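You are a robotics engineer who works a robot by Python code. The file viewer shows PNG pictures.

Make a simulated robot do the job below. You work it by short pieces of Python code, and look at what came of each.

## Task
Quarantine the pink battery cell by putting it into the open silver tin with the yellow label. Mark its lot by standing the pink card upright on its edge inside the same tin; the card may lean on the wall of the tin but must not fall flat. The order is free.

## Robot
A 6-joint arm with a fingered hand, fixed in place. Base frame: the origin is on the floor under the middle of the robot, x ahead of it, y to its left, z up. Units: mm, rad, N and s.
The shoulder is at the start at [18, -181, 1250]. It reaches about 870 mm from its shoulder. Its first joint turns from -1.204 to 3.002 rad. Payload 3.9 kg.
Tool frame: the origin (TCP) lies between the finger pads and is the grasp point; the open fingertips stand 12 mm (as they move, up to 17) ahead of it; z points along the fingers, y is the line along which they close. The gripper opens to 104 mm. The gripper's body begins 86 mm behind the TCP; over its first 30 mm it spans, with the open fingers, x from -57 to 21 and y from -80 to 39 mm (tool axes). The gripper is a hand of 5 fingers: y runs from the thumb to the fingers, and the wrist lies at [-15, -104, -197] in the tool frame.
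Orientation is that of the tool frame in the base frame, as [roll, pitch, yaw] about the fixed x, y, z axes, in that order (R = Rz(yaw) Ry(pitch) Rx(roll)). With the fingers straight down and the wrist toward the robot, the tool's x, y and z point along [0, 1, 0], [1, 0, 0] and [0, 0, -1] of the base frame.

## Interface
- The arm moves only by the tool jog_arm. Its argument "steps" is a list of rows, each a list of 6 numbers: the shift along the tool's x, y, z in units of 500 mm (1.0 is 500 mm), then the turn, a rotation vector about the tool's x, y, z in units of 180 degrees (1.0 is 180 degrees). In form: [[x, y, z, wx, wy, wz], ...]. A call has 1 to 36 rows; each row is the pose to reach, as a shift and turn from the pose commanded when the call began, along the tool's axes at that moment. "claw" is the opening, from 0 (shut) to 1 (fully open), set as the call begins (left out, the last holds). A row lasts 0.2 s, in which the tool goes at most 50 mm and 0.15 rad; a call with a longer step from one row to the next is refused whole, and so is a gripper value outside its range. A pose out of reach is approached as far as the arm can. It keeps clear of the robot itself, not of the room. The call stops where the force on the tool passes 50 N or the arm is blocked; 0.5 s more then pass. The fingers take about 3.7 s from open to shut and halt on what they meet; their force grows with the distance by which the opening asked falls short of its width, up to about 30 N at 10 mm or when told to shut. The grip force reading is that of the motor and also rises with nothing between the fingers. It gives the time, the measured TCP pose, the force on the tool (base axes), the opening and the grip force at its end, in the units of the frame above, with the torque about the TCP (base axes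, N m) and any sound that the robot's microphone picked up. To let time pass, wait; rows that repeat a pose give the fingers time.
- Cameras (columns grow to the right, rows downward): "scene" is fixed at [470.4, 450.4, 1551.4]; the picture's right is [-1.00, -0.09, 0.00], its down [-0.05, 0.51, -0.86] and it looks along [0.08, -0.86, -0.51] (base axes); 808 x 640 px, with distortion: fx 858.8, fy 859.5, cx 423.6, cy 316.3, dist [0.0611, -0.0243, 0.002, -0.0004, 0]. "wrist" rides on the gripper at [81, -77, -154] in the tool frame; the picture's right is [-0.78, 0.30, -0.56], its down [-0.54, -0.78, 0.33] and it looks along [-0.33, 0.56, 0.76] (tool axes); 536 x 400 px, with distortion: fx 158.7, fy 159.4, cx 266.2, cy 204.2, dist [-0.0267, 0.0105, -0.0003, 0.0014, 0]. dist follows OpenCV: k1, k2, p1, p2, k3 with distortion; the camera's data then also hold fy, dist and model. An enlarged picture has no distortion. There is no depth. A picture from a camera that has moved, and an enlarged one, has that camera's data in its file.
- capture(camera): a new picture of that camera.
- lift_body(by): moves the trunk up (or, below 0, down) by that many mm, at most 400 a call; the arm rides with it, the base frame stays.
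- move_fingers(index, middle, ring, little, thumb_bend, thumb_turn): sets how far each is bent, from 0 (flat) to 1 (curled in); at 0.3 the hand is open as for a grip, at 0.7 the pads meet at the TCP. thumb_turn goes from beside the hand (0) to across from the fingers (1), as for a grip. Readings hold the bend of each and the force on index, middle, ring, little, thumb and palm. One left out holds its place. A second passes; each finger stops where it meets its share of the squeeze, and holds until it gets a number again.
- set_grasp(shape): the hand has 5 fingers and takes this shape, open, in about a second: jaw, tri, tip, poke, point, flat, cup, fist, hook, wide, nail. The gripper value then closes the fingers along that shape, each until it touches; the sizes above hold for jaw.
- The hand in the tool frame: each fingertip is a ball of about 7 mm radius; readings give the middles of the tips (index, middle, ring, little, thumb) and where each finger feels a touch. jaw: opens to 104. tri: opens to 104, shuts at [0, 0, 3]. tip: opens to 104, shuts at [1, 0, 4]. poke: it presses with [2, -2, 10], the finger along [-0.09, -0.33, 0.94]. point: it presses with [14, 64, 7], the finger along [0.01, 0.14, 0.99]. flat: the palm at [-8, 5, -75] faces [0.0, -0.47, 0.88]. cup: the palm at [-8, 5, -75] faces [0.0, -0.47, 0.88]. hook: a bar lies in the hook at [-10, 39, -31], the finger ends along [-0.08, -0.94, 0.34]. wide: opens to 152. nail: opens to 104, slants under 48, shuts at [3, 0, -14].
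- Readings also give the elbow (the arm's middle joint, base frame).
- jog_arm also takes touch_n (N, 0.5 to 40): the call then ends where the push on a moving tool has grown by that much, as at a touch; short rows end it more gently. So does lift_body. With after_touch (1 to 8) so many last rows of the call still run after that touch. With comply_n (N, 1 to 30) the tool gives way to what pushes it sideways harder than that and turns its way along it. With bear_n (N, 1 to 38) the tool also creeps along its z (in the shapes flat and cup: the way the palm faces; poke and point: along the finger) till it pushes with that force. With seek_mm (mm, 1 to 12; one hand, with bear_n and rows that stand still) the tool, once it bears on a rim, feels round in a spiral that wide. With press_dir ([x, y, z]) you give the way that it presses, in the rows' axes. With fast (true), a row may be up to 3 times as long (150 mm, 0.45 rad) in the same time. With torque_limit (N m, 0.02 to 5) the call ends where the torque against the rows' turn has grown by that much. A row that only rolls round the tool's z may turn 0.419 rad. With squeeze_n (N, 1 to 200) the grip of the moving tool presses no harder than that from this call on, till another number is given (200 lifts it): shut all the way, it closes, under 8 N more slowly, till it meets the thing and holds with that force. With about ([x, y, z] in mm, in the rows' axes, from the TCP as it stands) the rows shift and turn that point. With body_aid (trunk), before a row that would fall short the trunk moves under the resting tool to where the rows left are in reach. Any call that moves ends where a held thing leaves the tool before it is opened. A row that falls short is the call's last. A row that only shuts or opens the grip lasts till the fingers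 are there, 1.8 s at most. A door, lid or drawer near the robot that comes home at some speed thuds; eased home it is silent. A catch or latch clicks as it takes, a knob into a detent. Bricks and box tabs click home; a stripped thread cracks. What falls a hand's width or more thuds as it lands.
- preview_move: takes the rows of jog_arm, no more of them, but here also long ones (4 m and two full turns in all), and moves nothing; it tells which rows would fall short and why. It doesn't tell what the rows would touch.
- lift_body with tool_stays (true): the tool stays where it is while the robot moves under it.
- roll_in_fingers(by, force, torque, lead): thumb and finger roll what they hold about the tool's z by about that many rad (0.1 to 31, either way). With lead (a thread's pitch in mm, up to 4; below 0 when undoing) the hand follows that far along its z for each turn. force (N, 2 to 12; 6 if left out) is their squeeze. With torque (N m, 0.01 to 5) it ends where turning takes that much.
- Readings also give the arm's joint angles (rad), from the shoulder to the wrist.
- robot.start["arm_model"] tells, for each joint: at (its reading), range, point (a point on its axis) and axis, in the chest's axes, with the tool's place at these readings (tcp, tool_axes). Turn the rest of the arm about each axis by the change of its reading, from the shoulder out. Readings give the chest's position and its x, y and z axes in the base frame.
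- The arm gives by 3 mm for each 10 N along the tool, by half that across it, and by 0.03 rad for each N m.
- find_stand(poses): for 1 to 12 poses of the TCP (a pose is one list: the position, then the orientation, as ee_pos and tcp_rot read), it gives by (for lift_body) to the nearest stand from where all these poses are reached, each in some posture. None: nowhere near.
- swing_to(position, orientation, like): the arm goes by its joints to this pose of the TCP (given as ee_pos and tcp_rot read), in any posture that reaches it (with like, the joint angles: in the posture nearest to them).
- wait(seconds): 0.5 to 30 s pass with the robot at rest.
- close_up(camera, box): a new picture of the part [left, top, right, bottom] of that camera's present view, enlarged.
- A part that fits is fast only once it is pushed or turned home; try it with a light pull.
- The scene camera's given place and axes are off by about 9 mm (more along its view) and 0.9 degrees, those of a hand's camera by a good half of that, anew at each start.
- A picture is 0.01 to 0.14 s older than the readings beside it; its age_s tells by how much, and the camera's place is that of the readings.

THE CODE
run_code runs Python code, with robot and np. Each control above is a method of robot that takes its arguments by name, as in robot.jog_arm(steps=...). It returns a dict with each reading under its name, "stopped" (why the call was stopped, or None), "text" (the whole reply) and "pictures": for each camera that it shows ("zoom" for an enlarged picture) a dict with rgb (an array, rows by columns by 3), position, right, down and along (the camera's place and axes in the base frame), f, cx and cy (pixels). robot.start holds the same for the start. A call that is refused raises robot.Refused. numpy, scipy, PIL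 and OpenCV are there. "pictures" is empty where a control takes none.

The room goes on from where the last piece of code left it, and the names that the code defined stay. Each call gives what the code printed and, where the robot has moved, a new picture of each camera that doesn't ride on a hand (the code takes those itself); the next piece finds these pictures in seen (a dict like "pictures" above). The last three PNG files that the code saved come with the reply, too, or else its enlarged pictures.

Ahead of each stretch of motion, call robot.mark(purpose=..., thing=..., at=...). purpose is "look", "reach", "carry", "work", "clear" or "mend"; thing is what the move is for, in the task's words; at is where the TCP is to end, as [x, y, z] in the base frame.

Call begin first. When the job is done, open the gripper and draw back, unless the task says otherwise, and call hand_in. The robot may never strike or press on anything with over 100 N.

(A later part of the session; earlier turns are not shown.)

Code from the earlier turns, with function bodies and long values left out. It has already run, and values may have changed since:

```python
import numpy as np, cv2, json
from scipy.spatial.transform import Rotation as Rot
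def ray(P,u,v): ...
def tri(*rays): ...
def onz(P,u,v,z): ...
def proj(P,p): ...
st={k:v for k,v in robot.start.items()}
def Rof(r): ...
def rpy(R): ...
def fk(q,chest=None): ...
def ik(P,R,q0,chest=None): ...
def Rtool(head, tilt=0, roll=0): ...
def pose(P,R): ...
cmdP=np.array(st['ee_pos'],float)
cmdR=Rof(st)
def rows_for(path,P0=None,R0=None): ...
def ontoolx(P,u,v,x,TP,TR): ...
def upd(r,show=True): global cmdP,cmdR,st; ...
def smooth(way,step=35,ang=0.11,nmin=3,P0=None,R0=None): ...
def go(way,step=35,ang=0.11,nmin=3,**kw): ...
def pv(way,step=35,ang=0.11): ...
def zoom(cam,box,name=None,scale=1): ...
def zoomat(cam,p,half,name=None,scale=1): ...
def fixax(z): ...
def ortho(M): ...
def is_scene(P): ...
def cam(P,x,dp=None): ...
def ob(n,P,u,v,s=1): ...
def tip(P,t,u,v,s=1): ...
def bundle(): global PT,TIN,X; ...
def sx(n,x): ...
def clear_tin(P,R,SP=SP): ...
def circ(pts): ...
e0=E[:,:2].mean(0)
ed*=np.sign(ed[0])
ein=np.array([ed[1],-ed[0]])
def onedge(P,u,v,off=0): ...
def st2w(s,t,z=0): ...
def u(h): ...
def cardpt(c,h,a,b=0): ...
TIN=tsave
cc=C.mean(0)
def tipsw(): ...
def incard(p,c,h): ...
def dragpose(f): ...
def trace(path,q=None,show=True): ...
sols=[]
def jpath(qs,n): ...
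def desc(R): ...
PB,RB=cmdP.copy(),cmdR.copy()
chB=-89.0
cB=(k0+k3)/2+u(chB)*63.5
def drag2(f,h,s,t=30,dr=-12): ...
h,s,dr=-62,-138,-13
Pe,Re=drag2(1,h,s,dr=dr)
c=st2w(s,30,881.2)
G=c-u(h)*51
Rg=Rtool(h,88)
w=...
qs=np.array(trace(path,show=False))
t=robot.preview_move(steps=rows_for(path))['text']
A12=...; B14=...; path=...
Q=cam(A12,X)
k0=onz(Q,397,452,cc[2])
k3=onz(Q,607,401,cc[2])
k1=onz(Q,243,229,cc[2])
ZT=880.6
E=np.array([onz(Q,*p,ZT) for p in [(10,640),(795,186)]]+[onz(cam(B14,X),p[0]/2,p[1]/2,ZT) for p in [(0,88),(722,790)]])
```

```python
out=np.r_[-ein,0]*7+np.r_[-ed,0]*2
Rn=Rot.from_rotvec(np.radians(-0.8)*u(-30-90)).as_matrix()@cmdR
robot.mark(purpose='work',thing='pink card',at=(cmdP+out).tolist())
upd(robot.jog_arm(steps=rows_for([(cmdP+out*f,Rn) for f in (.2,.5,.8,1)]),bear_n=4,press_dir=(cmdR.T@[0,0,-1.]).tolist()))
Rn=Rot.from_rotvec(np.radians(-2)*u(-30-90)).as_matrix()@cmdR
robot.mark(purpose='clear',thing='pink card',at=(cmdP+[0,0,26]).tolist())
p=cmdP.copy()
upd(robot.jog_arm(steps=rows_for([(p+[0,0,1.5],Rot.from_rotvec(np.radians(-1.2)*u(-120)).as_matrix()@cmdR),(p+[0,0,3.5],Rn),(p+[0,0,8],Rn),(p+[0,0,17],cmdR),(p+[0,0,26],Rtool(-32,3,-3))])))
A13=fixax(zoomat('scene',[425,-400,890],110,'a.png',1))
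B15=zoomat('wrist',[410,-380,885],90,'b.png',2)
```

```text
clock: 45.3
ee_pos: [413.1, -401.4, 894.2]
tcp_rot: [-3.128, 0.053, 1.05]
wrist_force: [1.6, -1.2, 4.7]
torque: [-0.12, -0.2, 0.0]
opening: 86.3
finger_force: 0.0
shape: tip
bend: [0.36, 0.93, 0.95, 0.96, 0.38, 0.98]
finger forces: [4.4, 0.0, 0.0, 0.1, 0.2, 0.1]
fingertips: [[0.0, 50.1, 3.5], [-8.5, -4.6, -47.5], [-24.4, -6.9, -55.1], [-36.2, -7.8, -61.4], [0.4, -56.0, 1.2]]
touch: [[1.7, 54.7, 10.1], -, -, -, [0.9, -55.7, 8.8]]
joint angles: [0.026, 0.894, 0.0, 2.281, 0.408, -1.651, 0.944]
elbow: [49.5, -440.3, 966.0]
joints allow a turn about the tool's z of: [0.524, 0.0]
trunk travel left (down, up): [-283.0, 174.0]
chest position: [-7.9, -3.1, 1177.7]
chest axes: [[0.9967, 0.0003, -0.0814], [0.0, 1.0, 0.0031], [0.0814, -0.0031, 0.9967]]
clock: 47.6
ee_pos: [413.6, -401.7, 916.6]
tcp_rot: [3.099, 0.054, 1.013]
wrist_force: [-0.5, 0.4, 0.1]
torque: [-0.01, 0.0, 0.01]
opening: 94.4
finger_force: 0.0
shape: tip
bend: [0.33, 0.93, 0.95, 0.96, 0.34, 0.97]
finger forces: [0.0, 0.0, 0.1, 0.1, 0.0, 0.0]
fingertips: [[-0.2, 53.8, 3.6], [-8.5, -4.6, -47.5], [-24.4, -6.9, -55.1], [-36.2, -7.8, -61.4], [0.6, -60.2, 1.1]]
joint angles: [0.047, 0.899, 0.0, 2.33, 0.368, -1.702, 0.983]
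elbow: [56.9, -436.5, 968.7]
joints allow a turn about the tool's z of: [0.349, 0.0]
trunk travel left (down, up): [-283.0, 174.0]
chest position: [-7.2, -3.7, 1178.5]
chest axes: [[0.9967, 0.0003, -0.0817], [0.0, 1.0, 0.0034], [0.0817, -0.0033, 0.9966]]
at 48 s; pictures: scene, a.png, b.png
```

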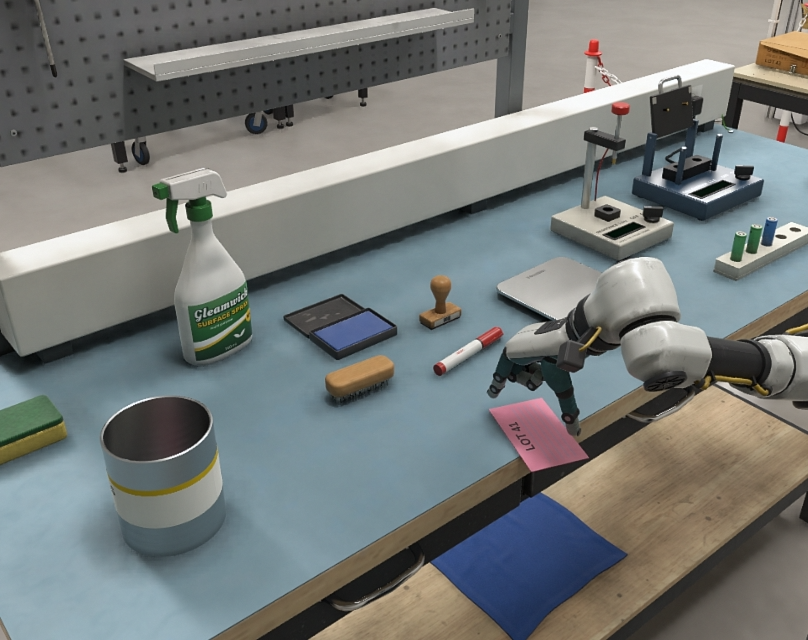

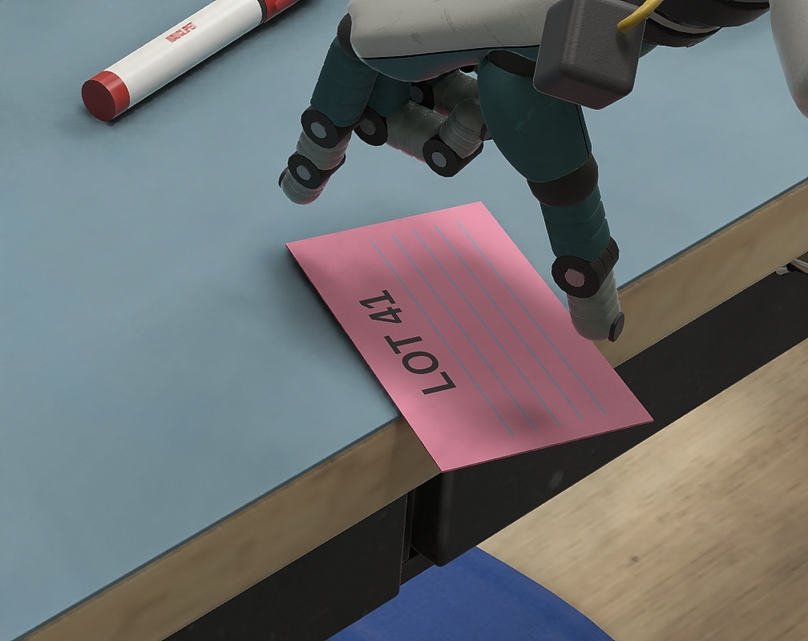

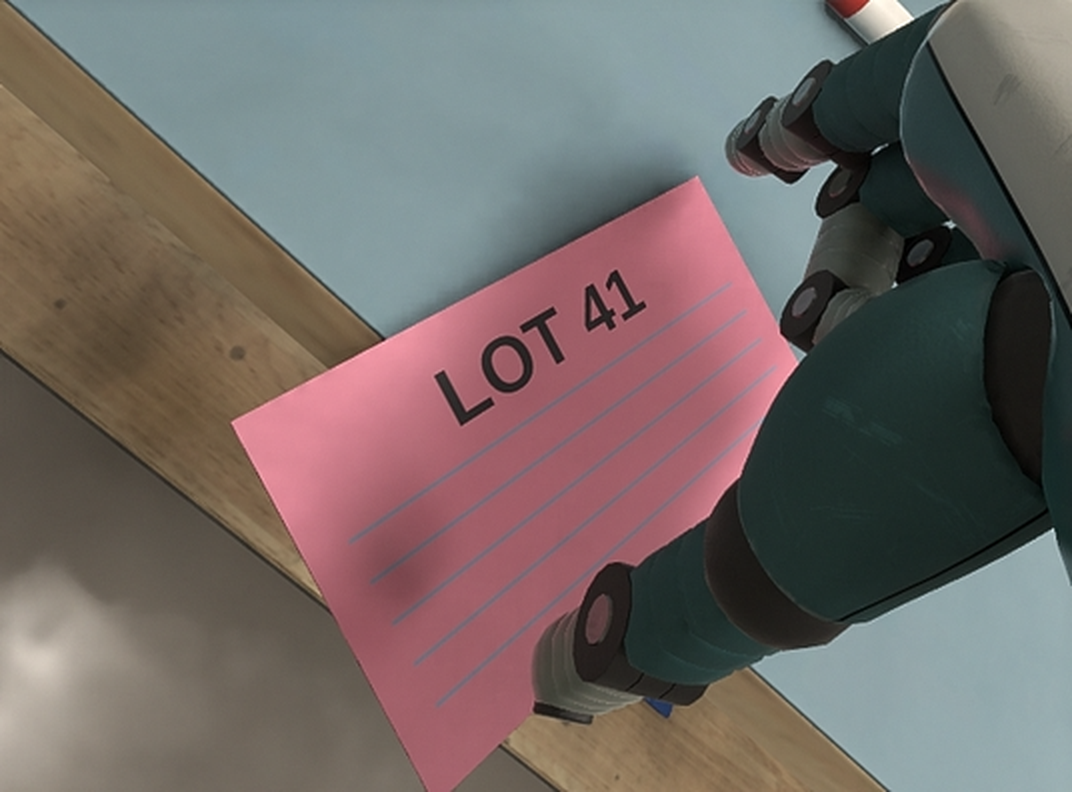

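```python
Q=cam(A13,X);K=np.array([onz(Q,*p,cc[2]) for p in [(442,470),(286,243),(481,201),(653,419)]])
print(K,[np.linalg.norm(K[i]-K[(i+1)%4]) for i in range(4)])
print(tri(ray(Q,442,470),ray(cam(B15,X),231/2,422/2)),tri(ray(Q,286,243),ray(cam(B15,X),697/2,176/2)))
cN=K.mean(0);ca=K[1]+K[2]-K[0]-K[3];hN=np.degrees(np.arctan2(ca[1],ca[0]));sN=(cN[:2]-e0)@ed
print(cN,hN,sN,(cN[:2]-e0)@ein,(K[:,:2]-e0)@ein)
Rg=Rtool(hN+2,88)
G=cardpt(cN,hN,17)-[0,0,0.6]-Rg@np.array([0,0,3.]);print(G,(G[:2]-e0)@ein)
pre=G-u(hN)*38-u(hN+90)*6
wayP=[(st2w(sN-8,10,940),Rtool(-45,25,0)),(st2w(sN-22,-15,945),Rtool(-55,52,0)),(st2w(sN-15,-60,930),Rtool(-60,76,0)),(pre-u(hN+90)*10-u(hN)*3+[0,0,18],Rtool(hN+2,85)),(pre,Rg)]
path=smooth(wayP);qs=np.array(trace(path,show=False));print(len(path),qs[:,1])
for P,R in path:
    th=P+R@np.array([0,-26,3.]);print(incard(th,cN,hN),end=' ')
print()
print(robot.preview_move(steps=rows_for(path+[(G,Rg),(G+[0,0,40],Rg)]))['text'][:200])
```

```text
[[ 411.74 -324.35  881.81]
 [ 464.87 -439.04  881.81]
 [ 396.14 -470.66  881.81]
 [ 343.05 -356.01  881.81]] [np.float64(126.39705005007217), np.float64(75.65032676537875), np.float64(126.34131731032875), np.float64(75.64420320361756)]
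(array([ 411.38, -322.26,  883.45]), [0.5134624714414425, 0.5134624714415132]) (array([ 464.58, -437.71,  882.29]), [0.5094870476671892, 0.5094870476674258])
[ 403.95 -397.51  881.81] -65.14795228528692 -142.62120184489146 17.219749174622468 [-29.17  89.62  63.59 -55.15]
[ 383.05 -352.65  881.31] -29.333507830272225
17 [0.87 0.82 0.71 0.59 0.47 0.35 0.26 0.19 0.15 0.13 0.12 0.11 0.1  0.07 0.01 0.01 0.02]
[48.91 -8.18 32.49] [46.9  -9.98 36.16] [ 44.21 -12.38  40.36] [ 41.53 -14.8   43.31] [ 38.92 -17.27  44.49] [ 36.72 -20.44  44.11] [ 34.61 -23.91  43.56] [ 32.39 -27.47  42.86] [ 29.89 -31.03  41.93] [ 26.94 -34.54  40.68] [ 21.19 -38.92  38.17] [ 12.24 -42.68  34.03] [  1.88 -43.8   28.45] [ -8.19 -40.19  21.54] [-23.85 -23.87   3.17] [-24.91 -12.19 -15.8 ] [-21.91  -6.03 -26.58] 
would fall short: row 15, 16, 17 (row 15: the arm would meet the robot's body; short by 4.0 mm and 0.017 rad; another posture of the arm reaches the last pose; with body_aid the robot looks for a plac
at 50 s; pictures: scene
```

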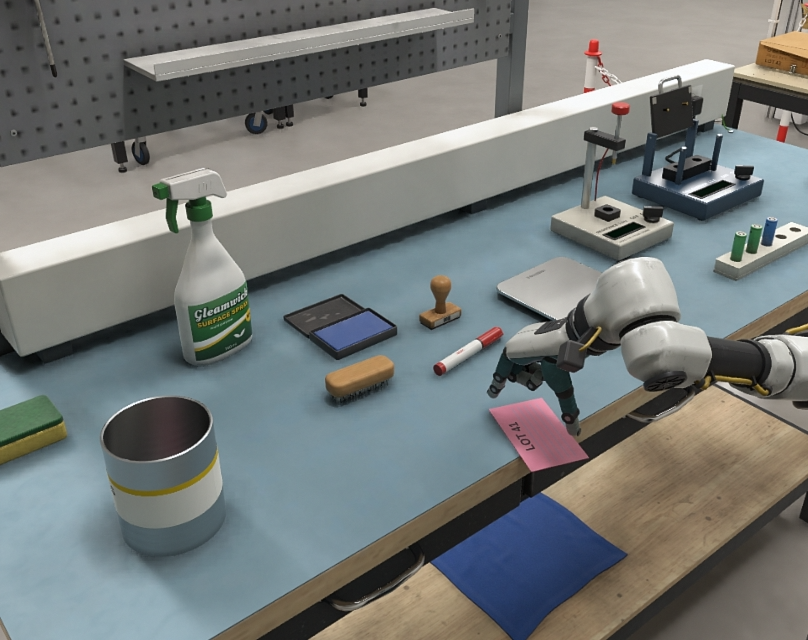

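```python
pre=G-u(hN)*36-u(hN+90)*22
wayP=[(st2w(sN-8,10,940),Rtool(-45,25,0)),(st2w(sN-22,-15,945),Rtool(-55,52,0)),(st2w(sN-15,-62,930),Rtool(-60,76,0)),(pre-u(hN+90)*11-u(hN)*4+[0,0,20],Rtool(hN+2,85)),(pre,Rg)]
path=smooth(wayP);qs=np.array(trace(path,show=False));print(len(path),qs[:,1])
HS=np.array([[0,-28,3,10.5],[0,-37,-17,9.5],[0,-39,-33,11],[0,-41,-49,12],[0,-33,-68,16],[-27,-1,-38,9],[-29,25,-35,9],[9,27,4,9],[-9,27,4,9]])
def clear_card(P,R):
    d=[]
    for s_ in HS:
        a,b,z=incard(P+R@s_[:3],cN,hN);d.append(np.linalg.norm([max(-a,a-127,0),max(abs(b)-38,0),z])-s_[3])
    return round(min(d))
print([clear_card(*p) for p in smooth(wayP,step=10,ang=.04)])
t=robot.preview_move(steps=rows_for(path+[((G+pre)/2,Rg),(G,Rg),(G+[0,0,40],Rg)]))['text'];print(t[:200])
if t.startswith('every'):
    robot.mark(purpose='reach',thing='pink card',at=G.tolist())
    upd(robot.set_grasp(shape='tri'),False)
    go(wayP,step=22,claw=0.37)
    A14=fixax(zoomat('scene',[385,-360,885],100,'a.png',1.5))
    B16=zoomat('wrist',G,70,'b.png',2)
```

```text
17 [0.87 0.82 0.71 0.59 0.47 0.35 0.25 0.19 0.15 0.13 0.12 0.1  0.08 0.07 0.03 0.04 0.04]
[21, 22, 24, 26, 27, 29, 30, 31, 32, 33, 33, 33, 33, 33, 33, 32, 32, 32, 31, 31, 31, 30, 30, 30, 29, 28, 28, 27, 25, 24, 22, 21, 19, 16, 15, 13, 11, 10, 11, 14, 17, 20, 23, 22]
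would fall short: row 16, 17 (row 16: the arm would meet the robot's body; short by 6.0 mm and 0.017 rad; another posture of the arm reaches the last pose; with body_aid the robot looks for a place fr
at 52 s; pictures: scene
```

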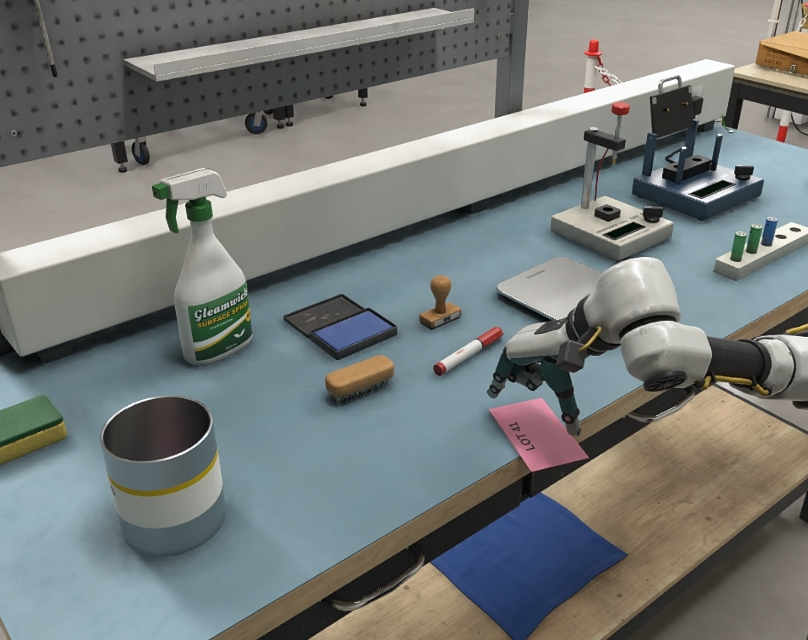

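```python
def mk(dh,tl,b,back=36):
    pre=G-u(hN)*back-u(hN+90)*b
    return pre,[(st2w(sN-8,10,940),Rtool(-45,25,0)),(st2w(sN-22,-15,945),Rtool(-53,52,0)),(st2w(sN-10,-64,931),Rtool(hN+dh,78,0)),(pre-u(hN+90)*10-u(hN)*5+[0,0,22],Rtool(hN+dh,tl-3)),(pre,Rtool(hN+dh,tl))]
for dh,tl,b in ((2,90,35),(8,90,22),(12,90,15),(8,94,15),(16,90,8),(12,92,22)):
    pre,w=mk(dh,tl,b);Rg=Rtool(hN+min(dh,6),89)
    path=smooth(w);qs=np.array(trace(path,show=False))
    print(dh,tl,b,qs[-4:,1],min(clear_card(*p) for p in smooth(w,step=10,ang=.04)),robot.preview_move(steps=rows_for(path+[((G+pre)/2,Rg),(G,Rg),(G+[0,0,40],Rg)]))['text'][:120])
```

```text
2 90 35 [0.04 0.05 0.07 0.07] 13 every row is in reach
fingertips at the last pose, as now bent (base frame): [[386.0, -357.0, 975.0], [353.0, -315.0, 91
8 90 22 [0.1  0.08 0.09 0.1 ] 13 every row is in reach
fingertips at the last pose, as now bent (base frame): [[386.0, -357.0, 975.0], [351.0, -317.0, 91
12 90 15 [0.14 0.11 0.12 0.12] 13 every row is in reach
fingertips at the last pose, as now bent (base frame): [[386.0, -357.0, 975.0], [351.0, -317.0, 91
8 94 15 [0.09 0.09 0.11 0.11] 13 every row is in reach
fingertips at the last pose, as now bent (base frame): [[386.0, -357.0, 975.0], [351.0, -317.0, 91
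16 90 8 [0.2  0.14 0.14 0.15] 13 every row is in reach
fingertips at the last pose, as now bent (base frame): [[386.0, -357.0, 975.0], [351.0, -317.0, 91
12 92 22 [0.14 0.13 0.14 0.14] 12 every row is in reach
fingertips at the last pose, as now bent (base frame): [[386.0, -357.0, 975.0], [351.0, -317.0, 91
at 56 s; pictures: scene
```

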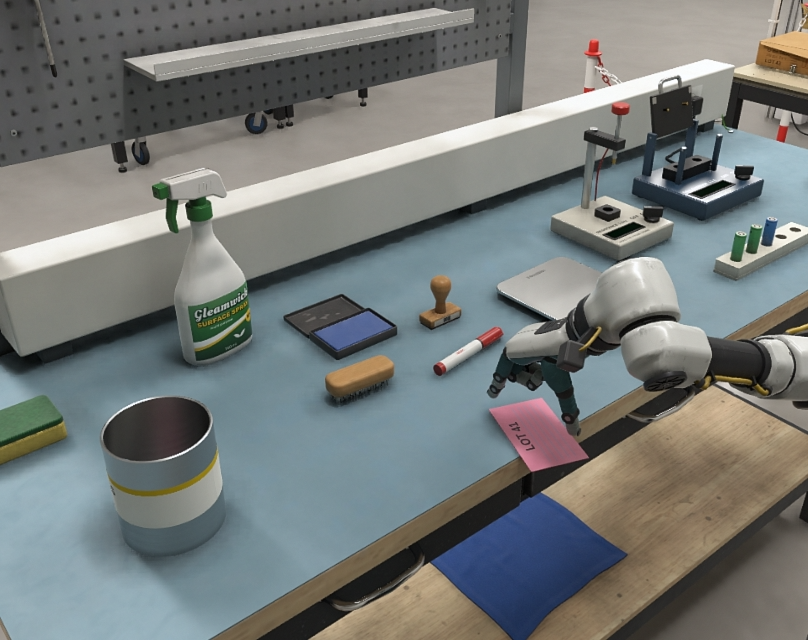

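```python
pre,wayP=mk(10,90,17)
print(robot.preview_move(steps=rows_for(smooth(wayP,step=22)))['text'][:100])
robot.mark(purpose='reach',thing='pink card',at=G.tolist())
upd(robot.set_grasp(shape='tri'),False)
go(wayP,step=22,claw=0.37)
A14=fixax(zoomat('scene',[385,-360,885],100,'a.png',1.5))
B16=zoomat('wrist',G,70,'b.png',2)
```

```text
every row is in reach
fingertips at the last pose, as now bent (base frame): [[355.0, -331.0, 936.0]
clock: 63.2
ee_pos: [352.3, -328.2, 881.8]
tcp_rot: [1.575, 0.001, 0.606]
wrist_force: [0.5, 0.7, -0.1]
torque: [-0.02, 0.03, 0.01]
opening: 38.0
finger_force: 0.2
shape: tri
bend: [0.55, 0.55, 0.95, 0.96, 0.56, 1.0]
finger forces: [0.0, 0.1, 0.0, 0.1, 0.0, 0.1]
fingertips: [[8.5, 26.2, 3.7], [-8.6, 25.7, 3.6], [-24.4, -6.9, -55.1], [-36.4, -8.1, -62.4], [0.5, -27.1, 3.2]]
joint angles: [-0.304, 0.106, 0.0, 1.648, -2.286, -1.323, 2.19]
elbow: [-64.5, -214.6, 860.5]
joints allow a turn about the tool's z of: [0.175, -1.571]
trunk travel left (down, up): [-283.0, 174.0]
chest position: [-9.6, -2.9, 1177.5]
chest axes: [[0.9967, 0.0002, -0.0808], [0.0, 1.0, 0.0022], [0.0808, -0.0022, 0.9967]]
at 63 s; pictures: scene, a.png, b.png
```

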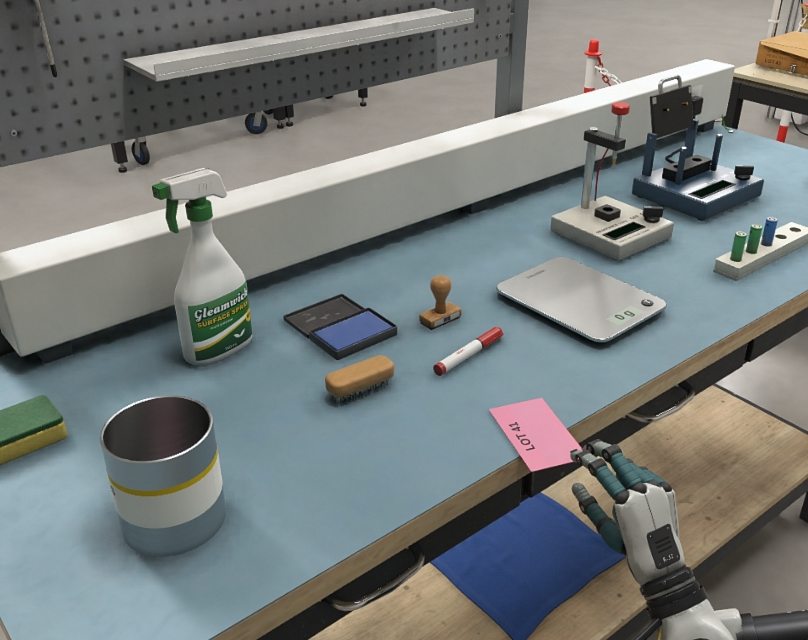

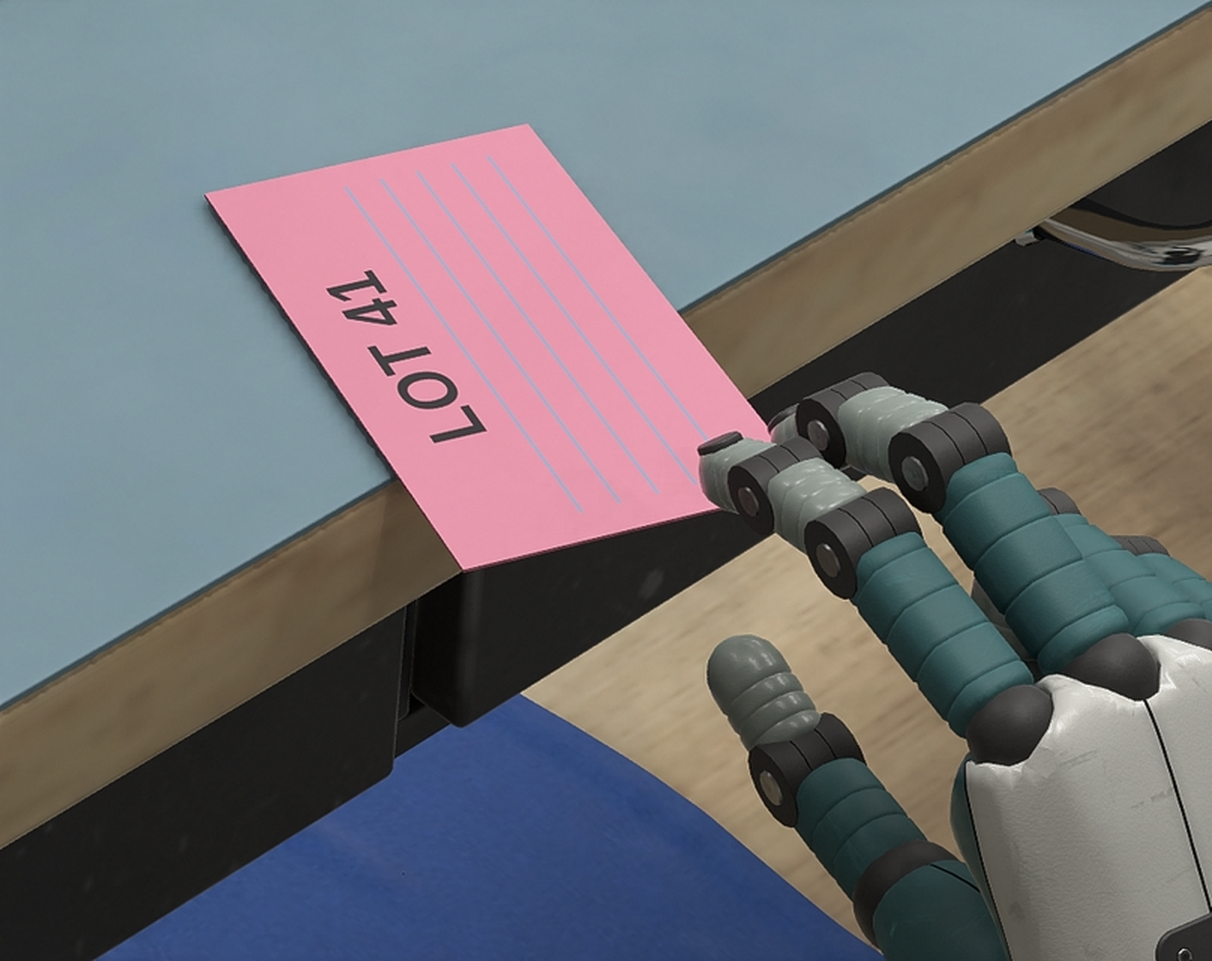

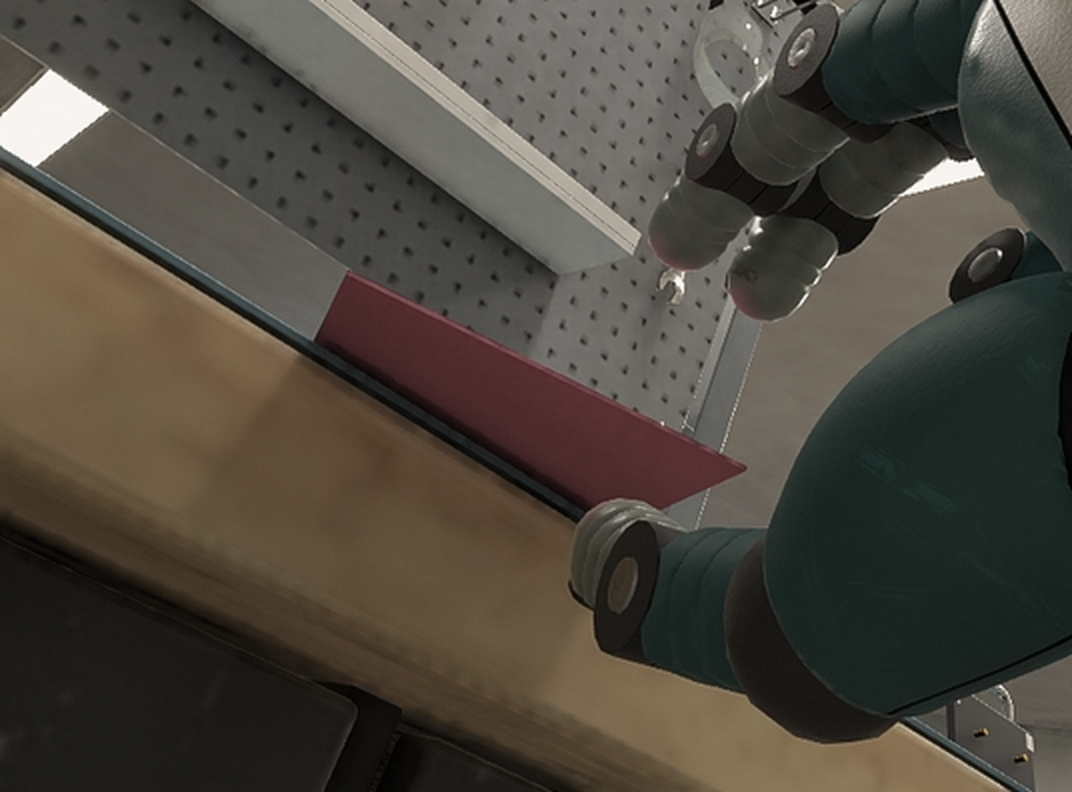

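```python
Qw=cam(B16,X)
a0=tri(ray(cam(A14,X),463/1.5,571/1.5),ray(Qw,348/2,269/2));a3=tri(ray(cam(A13,X),653,419),ray(Qw,747/2,465/2));print(a0,a3)
for t_,P,uv,s_ in ((st['fingertips'][4],A14,(743,670),1.5),(st['fingertips'][0],A14,(731,478),1.5),(st['fingertips'][0],B16,(686,231),2),(st['fingertips'][1],B16,(767,283),2)):
    p=cmdP+cmdR@np.array(t_);o,d=ray(cam(P,X),uv[0]/s_,uv[1]/s_);print((o+d*((p-o)@d))-p)
m=(a0[0]+a3[0])/2
Rg=Rtool(hN+5,90)
G=m+u(hN)*16+[0,0,0.3]-Rg@np.array([0,0,3.]);print(m,G,(G[:2]-e0)@ein)
w=[(G,Rg)]
t=robot.preview_move(steps=rows_for(smooth(w,step=10)+[(G+[0,0,40],Rg)]))['text'];print(t[:100])
if t.startswith('every') and abs(m[2]-882)<3:
    robot.mark(purpose='reach',thing='pink card',at=G.tolist())
    go(w,step=10,claw=0.2)
    A15=fixax(zoomat('scene',[385,-360,885],80,'a.png',1))
    B17=zoomat('wrist',G,55,'b.png',2)
```

```text
(array([ 411.8 , -323.12,  882.13]), [0.047183839933208994, 0.047183839933198586]) (array([ 342.94, -355.53,  882.25]), [0.18344956623378716, 0.1834495662337838])
[ 1.02 -0.32  0.2 ]
[ 1.35  0.65 -0.99]
[ 0.8   0.07 -0.14]
[0.   0.1  0.19]
[ 377.37 -339.32  882.19] [ 382.6  -351.24  882.49] -30.647900550602607
every row is in reach
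fingertips at the last pose, as now bent (base frame): [[392.0, -349.0, 948.0]
clock: 64.7
ee_pos: [382.9, -349.7, 882.4]
tcp_rot: [1.571, 0.0, 0.527]
wrist_force: [0.4, -0.1, -0.3]
torque: [0.01, 0.03, 0.01]
opening: 19.9
finger_force: 0.0
shape: tri
bend: [0.62, 0.62, 0.95, 0.96, 0.64, 1.0]
finger forces: [0.0, 0.1, 0.1, 0.1, 0.0, 0.0]
fingertips: [[8.5, 18.6, 4.1], [-9.3, 18.4, 4.0], [-24.4, -6.9, -55.1], [-37.2, -8.2, -61.5], [-0.6, -17.9, 3.4]]
joint angles: [-0.18, 0.131, 0.0, 1.546, -2.227, -1.353, 2.126]
elbow: [-25.2, -223.2, 849.5]
joints allow a turn about the tool's z of: [0.349, -1.396]
trunk travel left (down, up): [-283.0, 174.0]
chest position: [-9.2, -3.0, 1177.5]
chest axes: [[0.9967, 0.0002, -0.0812], [0.0, 1.0, 0.0023], [0.0812, -0.0023, 0.9967]]
at 65 s; pictures: scene, a.png, b.png
```

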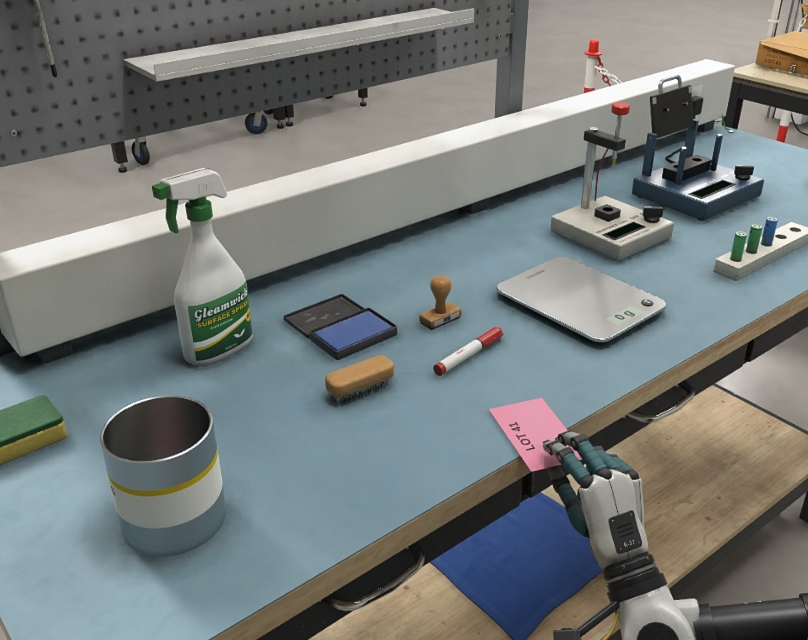

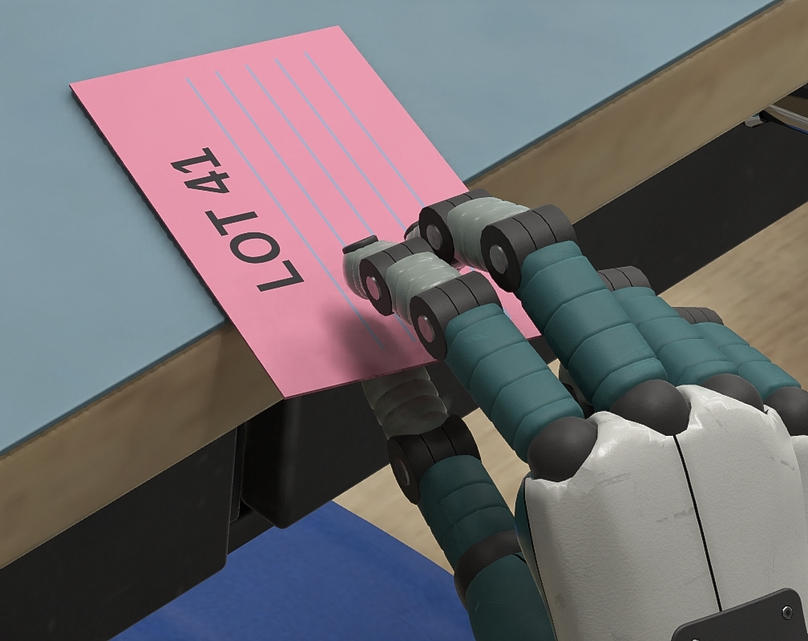

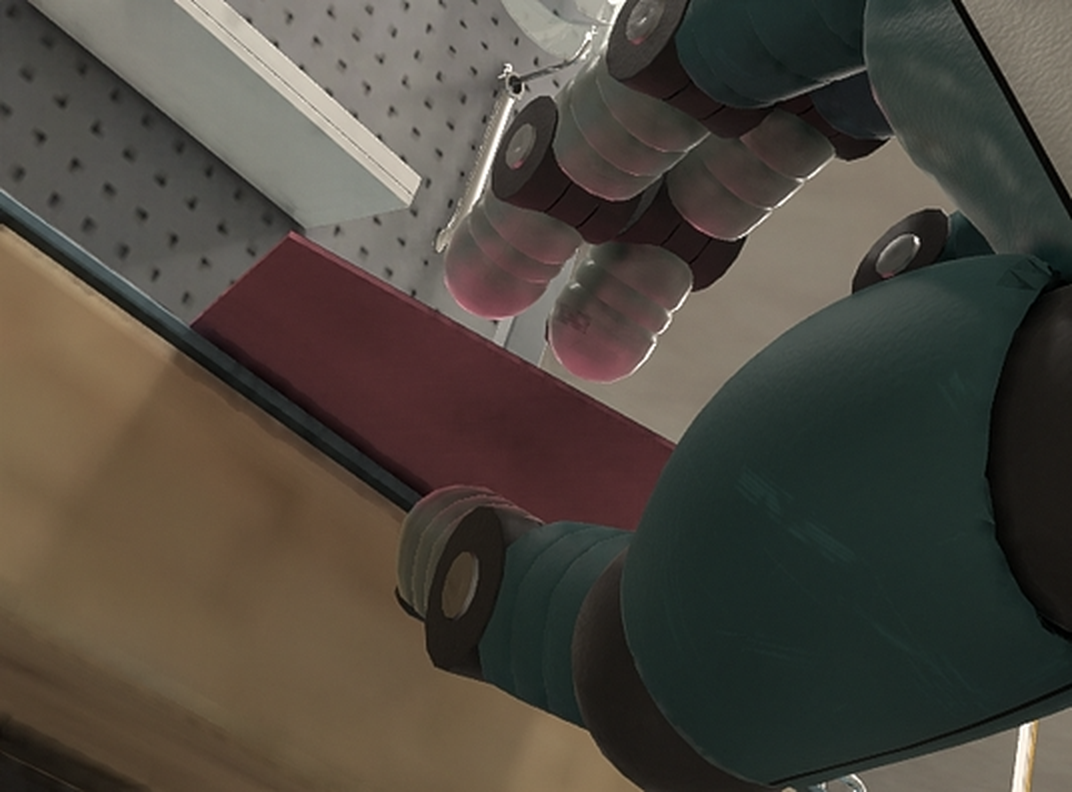

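```python
robot.mark(purpose='reach',thing='pink card',at=G.tolist())
p=cmdP+u(hN)*1.5
upd(robot.jog_arm(steps=rows_for([(p,cmdR)]*6),claw=0,squeeze_n=9))
A15=fixax(zoomat('scene',[385,-360,885],80,'a.png',1))
B17=zoomat('wrist',G,55,'b.png',2)
```

```text
clock: 66.4
ee_pos: [383.4, -351.4, 882.2]
tcp_rot: [1.571, 0.0, 0.524]
wrist_force: [-0.2, -0.2, -0.1]
mean force: [0.17, -0.05, 0.09]
torque: [-0.01, 0.01, -0.05]
opening: 0.0
finger_force: 9.2
shape: tri
bend: [0.7, 0.7, 0.99, 1.0, 0.7, 1.0]
finger forces: [4.5, 3.9, 0.0, 0.0, 8.6, 0.0]
fingertips: [[9.0, 6.4, 4.4], [-8.2, 7.7, 2.6], [-23.8, -7.3, -61.3], [-36.2, -7.0, -66.4], [-0.3, -6.4, 3.5]]
touch: [[9.4, 0.8, 4.2], [-8.7, 2.2, 2.6], -, -, [-0.5, -0.9, 2.5]]
joint angles: [-0.18, 0.133, 0.0, 1.545, -2.224, -1.353, 2.128]
elbow: [-22.0, -226.0, 852.1]
joints allow a turn about the tool's z of: [0.349, -1.396]
trunk travel left (down, up): [-283.0, 174.0]
chest position: [-9.3, -3.0, 1177.5]
chest axes: [[0.9967, 0.0002, -0.0811], [0.0, 1.0, 0.0023], [0.0811, -0.0023, 0.9967]]
at 66 s; pictures: scene, a.png, b.png
```

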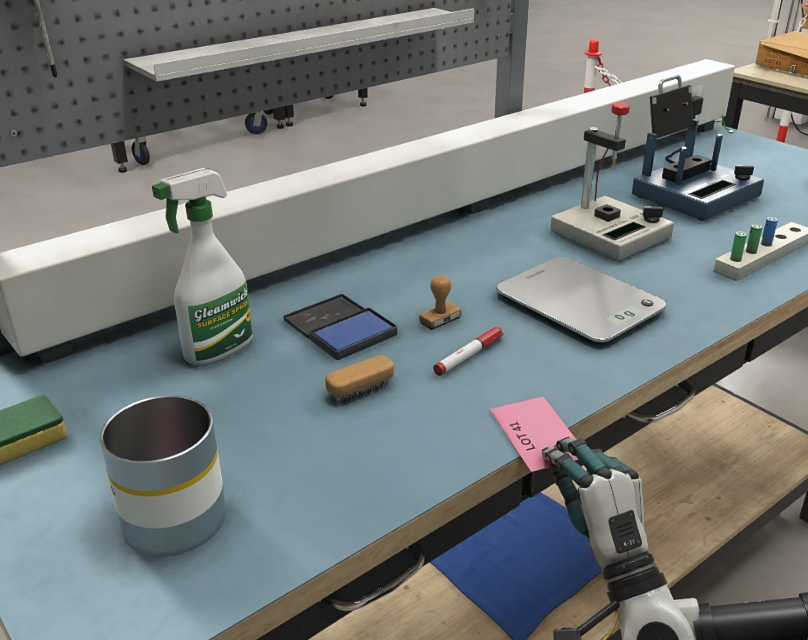

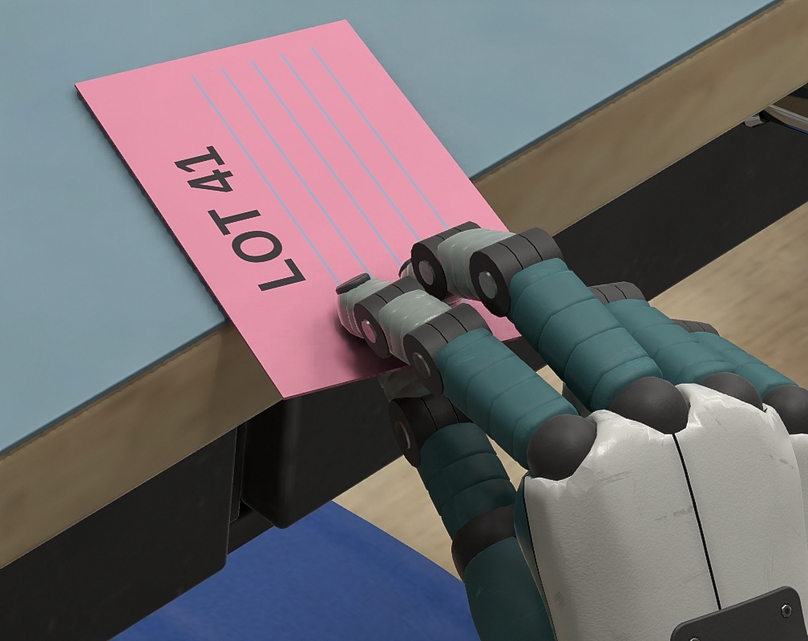

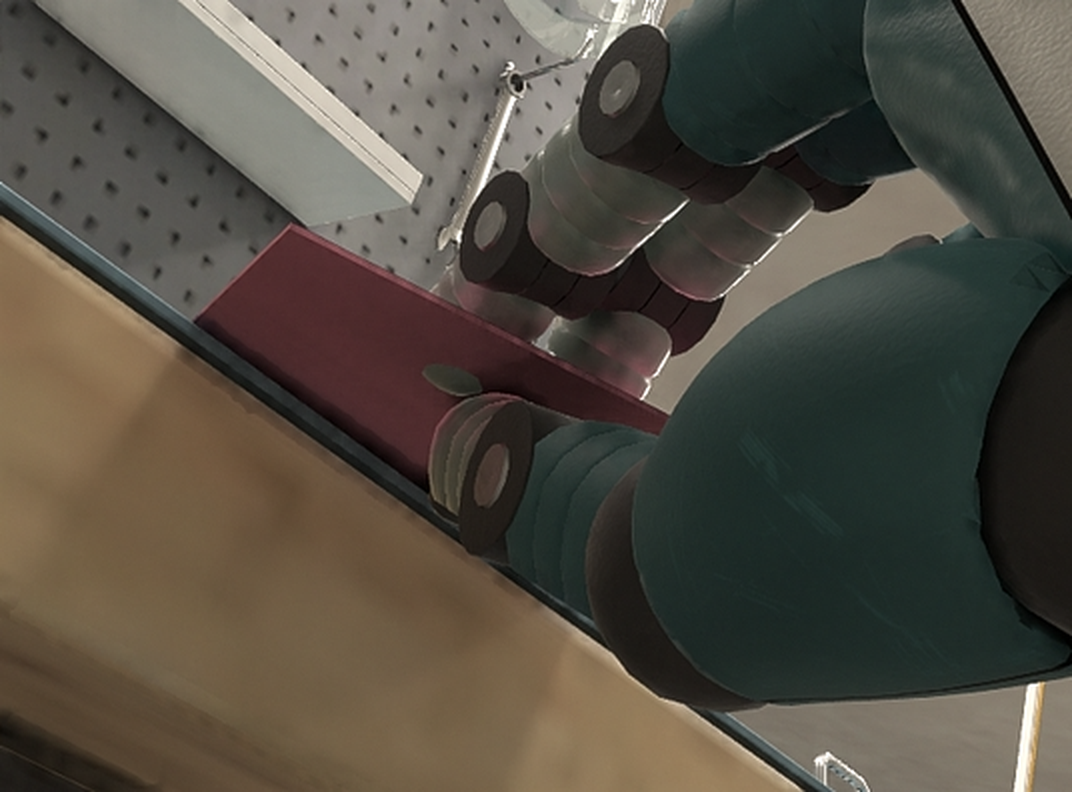

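```python
CT=np.array([cmdR.T@(k-cmdP) for k in K]);print(CT)
Rtin=Rtool(0,11,5);print((Rtin@CT.T).T)
Ptop=np.array([775,-212,1136.])
wayC=[(cmdP+[1,-2,35],Rtool(-60,88)),([440,-370,985],Rtool(-50,66)),([545,-335,1070],Rtool(-30,38,2)),([680,-255,1138],Rtool(-8,17,4)),(Ptop,Rtin)]
path=smooth(wayC,step=25,ang=.08)
qs=trace(path,show=False)
for (P,R),q in zip(path,qs):
    cs=P+CT@R.T;print(P,q,round(cs[:,2].min()),round(np.linalg.norm(cs[1:3,:2]-TIN[:2],axis=1).min()))
print(len(path),robot.preview_move(steps=rows_for(path+[([781,-212,995],Rtool(0,8,5))]))['text'][:200])
```

```text
[[ 38.08  -0.39  -9.24]
 [ 26.69  -0.37 116.64]
 [-48.64  -0.37 109.63]
 [-37.25  -0.39 -16.2 ]]
[[  -2.77   37.13   12.22]
 [  21.37   36.75 -111.85]
 [  21.29  -38.9  -111.44]
 [  -2.85  -38.52   12.58]]
[ 383.48 -351.79  891.58] [-0.18  0.13  0.    1.57 -2.21 -1.33  2.1 ] 890 406
[ 384.03 -352.82  910.27] [-0.19  0.14  0.    1.65 -2.17 -1.28  2.04] 907 406
[ 386.38 -354.95  927.94] [-0.21  0.14  0.    1.75 -2.1  -1.2   1.95] 918 403
[ 393.56 -358.48  942.16] [-0.21  0.15  0.    1.84 -2.   -1.11  1.86] 924 395
[ 404.36 -362.63  954.38] [-0.19  0.15  0.    1.91 -1.89 -1.04  1.75] 928 385
[ 417.17 -366.5   965.45] [-0.16  0.15  0.    1.96 -1.75 -0.97  1.63] 931 374
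[ 430.38 -369.23  976.21] [-0.12  0.14  0.    2.   -1.61 -0.92  1.48] 934 361
[ 442.45 -369.96  987.47] [-0.07  0.12  0.    2.05 -1.45 -0.89  1.31] 938 349
[ 454.11 -368.8   998.84] [-0.01  0.11  0.    2.1  -1.29 -0.88  1.12] 943 335
[ 466.12 -366.21 1009.95] [ 0.05  0.08  0.    2.14 -1.12 -0.89  0.92] 948 320
[ 478.55 -362.4  1020.83] [ 0.13  0.06  0.    2.18 -0.95 -0.94  0.73] 953 304
[ 491.46 -357.62 1031.51] [ 0.22  0.05  0.    2.2  -0.81 -1.02  0.58] 958 287
[ 504.93 -352.08 1042.01] [ 0.31  0.05  0.    2.21 -0.69 -1.12  0.46] 963 270
[ 519.   -346.03 1052.36] [ 0.4   0.05  0.    2.2  -0.59 -1.22  0.38] 968 253
[ 533.77 -339.68 1062.59] [ 0.49  0.07  0.    2.17 -0.49 -1.32  0.33] 974 236
[ 549.3  -333.16 1072.83] [ 0.58  0.08  0.    2.14 -0.41 -1.41  0.29] 980 218
[ 566.08 -324.68 1084.46] [ 0.67  0.09  0.    2.08 -0.33 -1.49  0.25] 988 199
[ 584.08 -314.05 1097.15] [ 0.77  0.08  0.    2.01 -0.27 -1.55  0.21] 998 179
[ 603.07 -301.98 1109.79] [ 0.86  0.07  0.    1.93 -0.21 -1.6   0.18] 1008 158
[ 622.82 -289.14 1121.28] [ 0.96  0.06  0.    1.83 -0.16 -1.63  0.16] 1017 137
[ 643.09 -276.21 1130.52] [ 1.04  0.05  0.    1.71 -0.11 -1.65  0.14] 1024 117
[ 663.65 -263.89 1136.42] [ 1.12  0.04  0.    1.58 -0.06 -1.65  0.13] 1028 98
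[ 684.29 -252.82 1138.  ] [ 1.19  0.04  0.    1.45 -0.01 -1.63  0.11] 1028 81
[ 705.45 -242.46 1137.96] [ 1.26  0.03  0.    1.32  0.   -1.58  0.1 ] 1028 63
[ 727.31 -232.38 1137.73] [ 1.33  0.01  0.    1.16  0.02 -1.51  0.08] 1027 46
[ 749.76 -222.55 1137.17] [ 1.42  0.01  0.    0.96  0.04 -1.43  0.06] 1026 36
[ 766.91 -215.33 1136.45] [ 1.5   0.    0.    0.77  0.06 -1.35  0.04] 1025 35
[ 775. -212. 1136.] [ 1.56 -0.    0.    0.65  0.07 -1.29  0.03] 1024 37
28 every row is in reach
fingertips at the last pose, as now bent (base frame): [[787.0, -204.0, 993.0], [788.0, -222.0, 993.0], [766.0, -243.0, 1053.0], [764.0, -255.0, 1057.0], [775.0, -213.0, 992.0]]
at 66 s; pictures: scene
```

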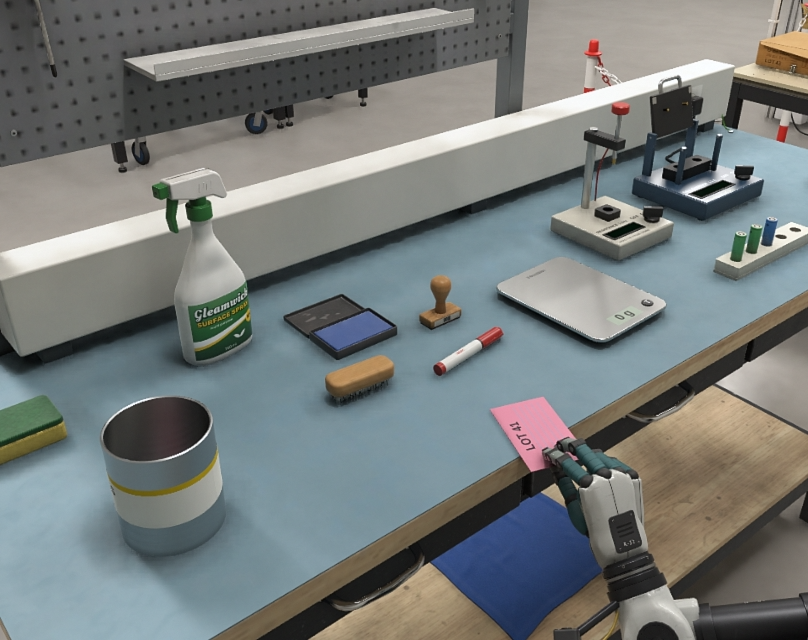

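```python
Ptop=np.array([775,-212,1138.])
wayC=[(cmdP+[1,-2,35],Rtool(-60,88)),([440,-374,988],Rtool(-50,66)),([545,-345,1072],Rtool(-30,38,2)),([680,-258,1141],Rtool(-8,17,4)),(Ptop,Rtin)]
robot.mark(purpose='carry',thing='pink card',at=[781,-212,995])
go(wayC,step=25,ang=.08)
A16=fixax(zoomat('scene',[790,-212,1075],150,'a.png',1.5))
B18=zoomat('wrist',[790,-212,1060],60,'b.png',2)
```

```text
clock: 73.4
ee_pos: [775.5, -212.2, 1138.9]
tcp_rot: [2.943, -0.084, 1.587]
wrist_force: [-0.7, -0.6, 0.9]
torque: [0.03, 0.0, 0.01]
opening: 0.0
finger_force: 9.1
shape: tri
bend: [0.7, 0.7, 1.0, 1.0, 0.7, 1.0]
finger forces: [4.7, 4.0, 0.1, 0.1, 8.8, 0.1]
fingertips: [[9.0, 6.4, 4.4], [-8.2, 7.7, 2.6], [-24.7, -4.7, -66.0], [-37.5, -4.9, -71.4], [-0.3, -6.4, 3.5]]
touch: [[8.2, 1.5, 5.4], [-8.3, 1.6, 3.8], -, -, [0.6, -0.6, 2.3]]
joint angles: [1.527, -0.002, 0.0, 0.744, 0.066, -1.342, 0.037]
elbow: [363.5, -181.4, 1165.1]
joints allow a turn about the tool's z of: [0.698, -0.349]
trunk travel left (down, up): [-283.0, 174.0]
chest position: [-5.1, -3.1, 1177.8]
chest axes: [[0.9965, 0.0002, -0.0839], [0.0, 1.0, 0.002], [0.0839, -0.002, 0.9965]]
at 73 s; pictures: scene, a.png, b.png
```

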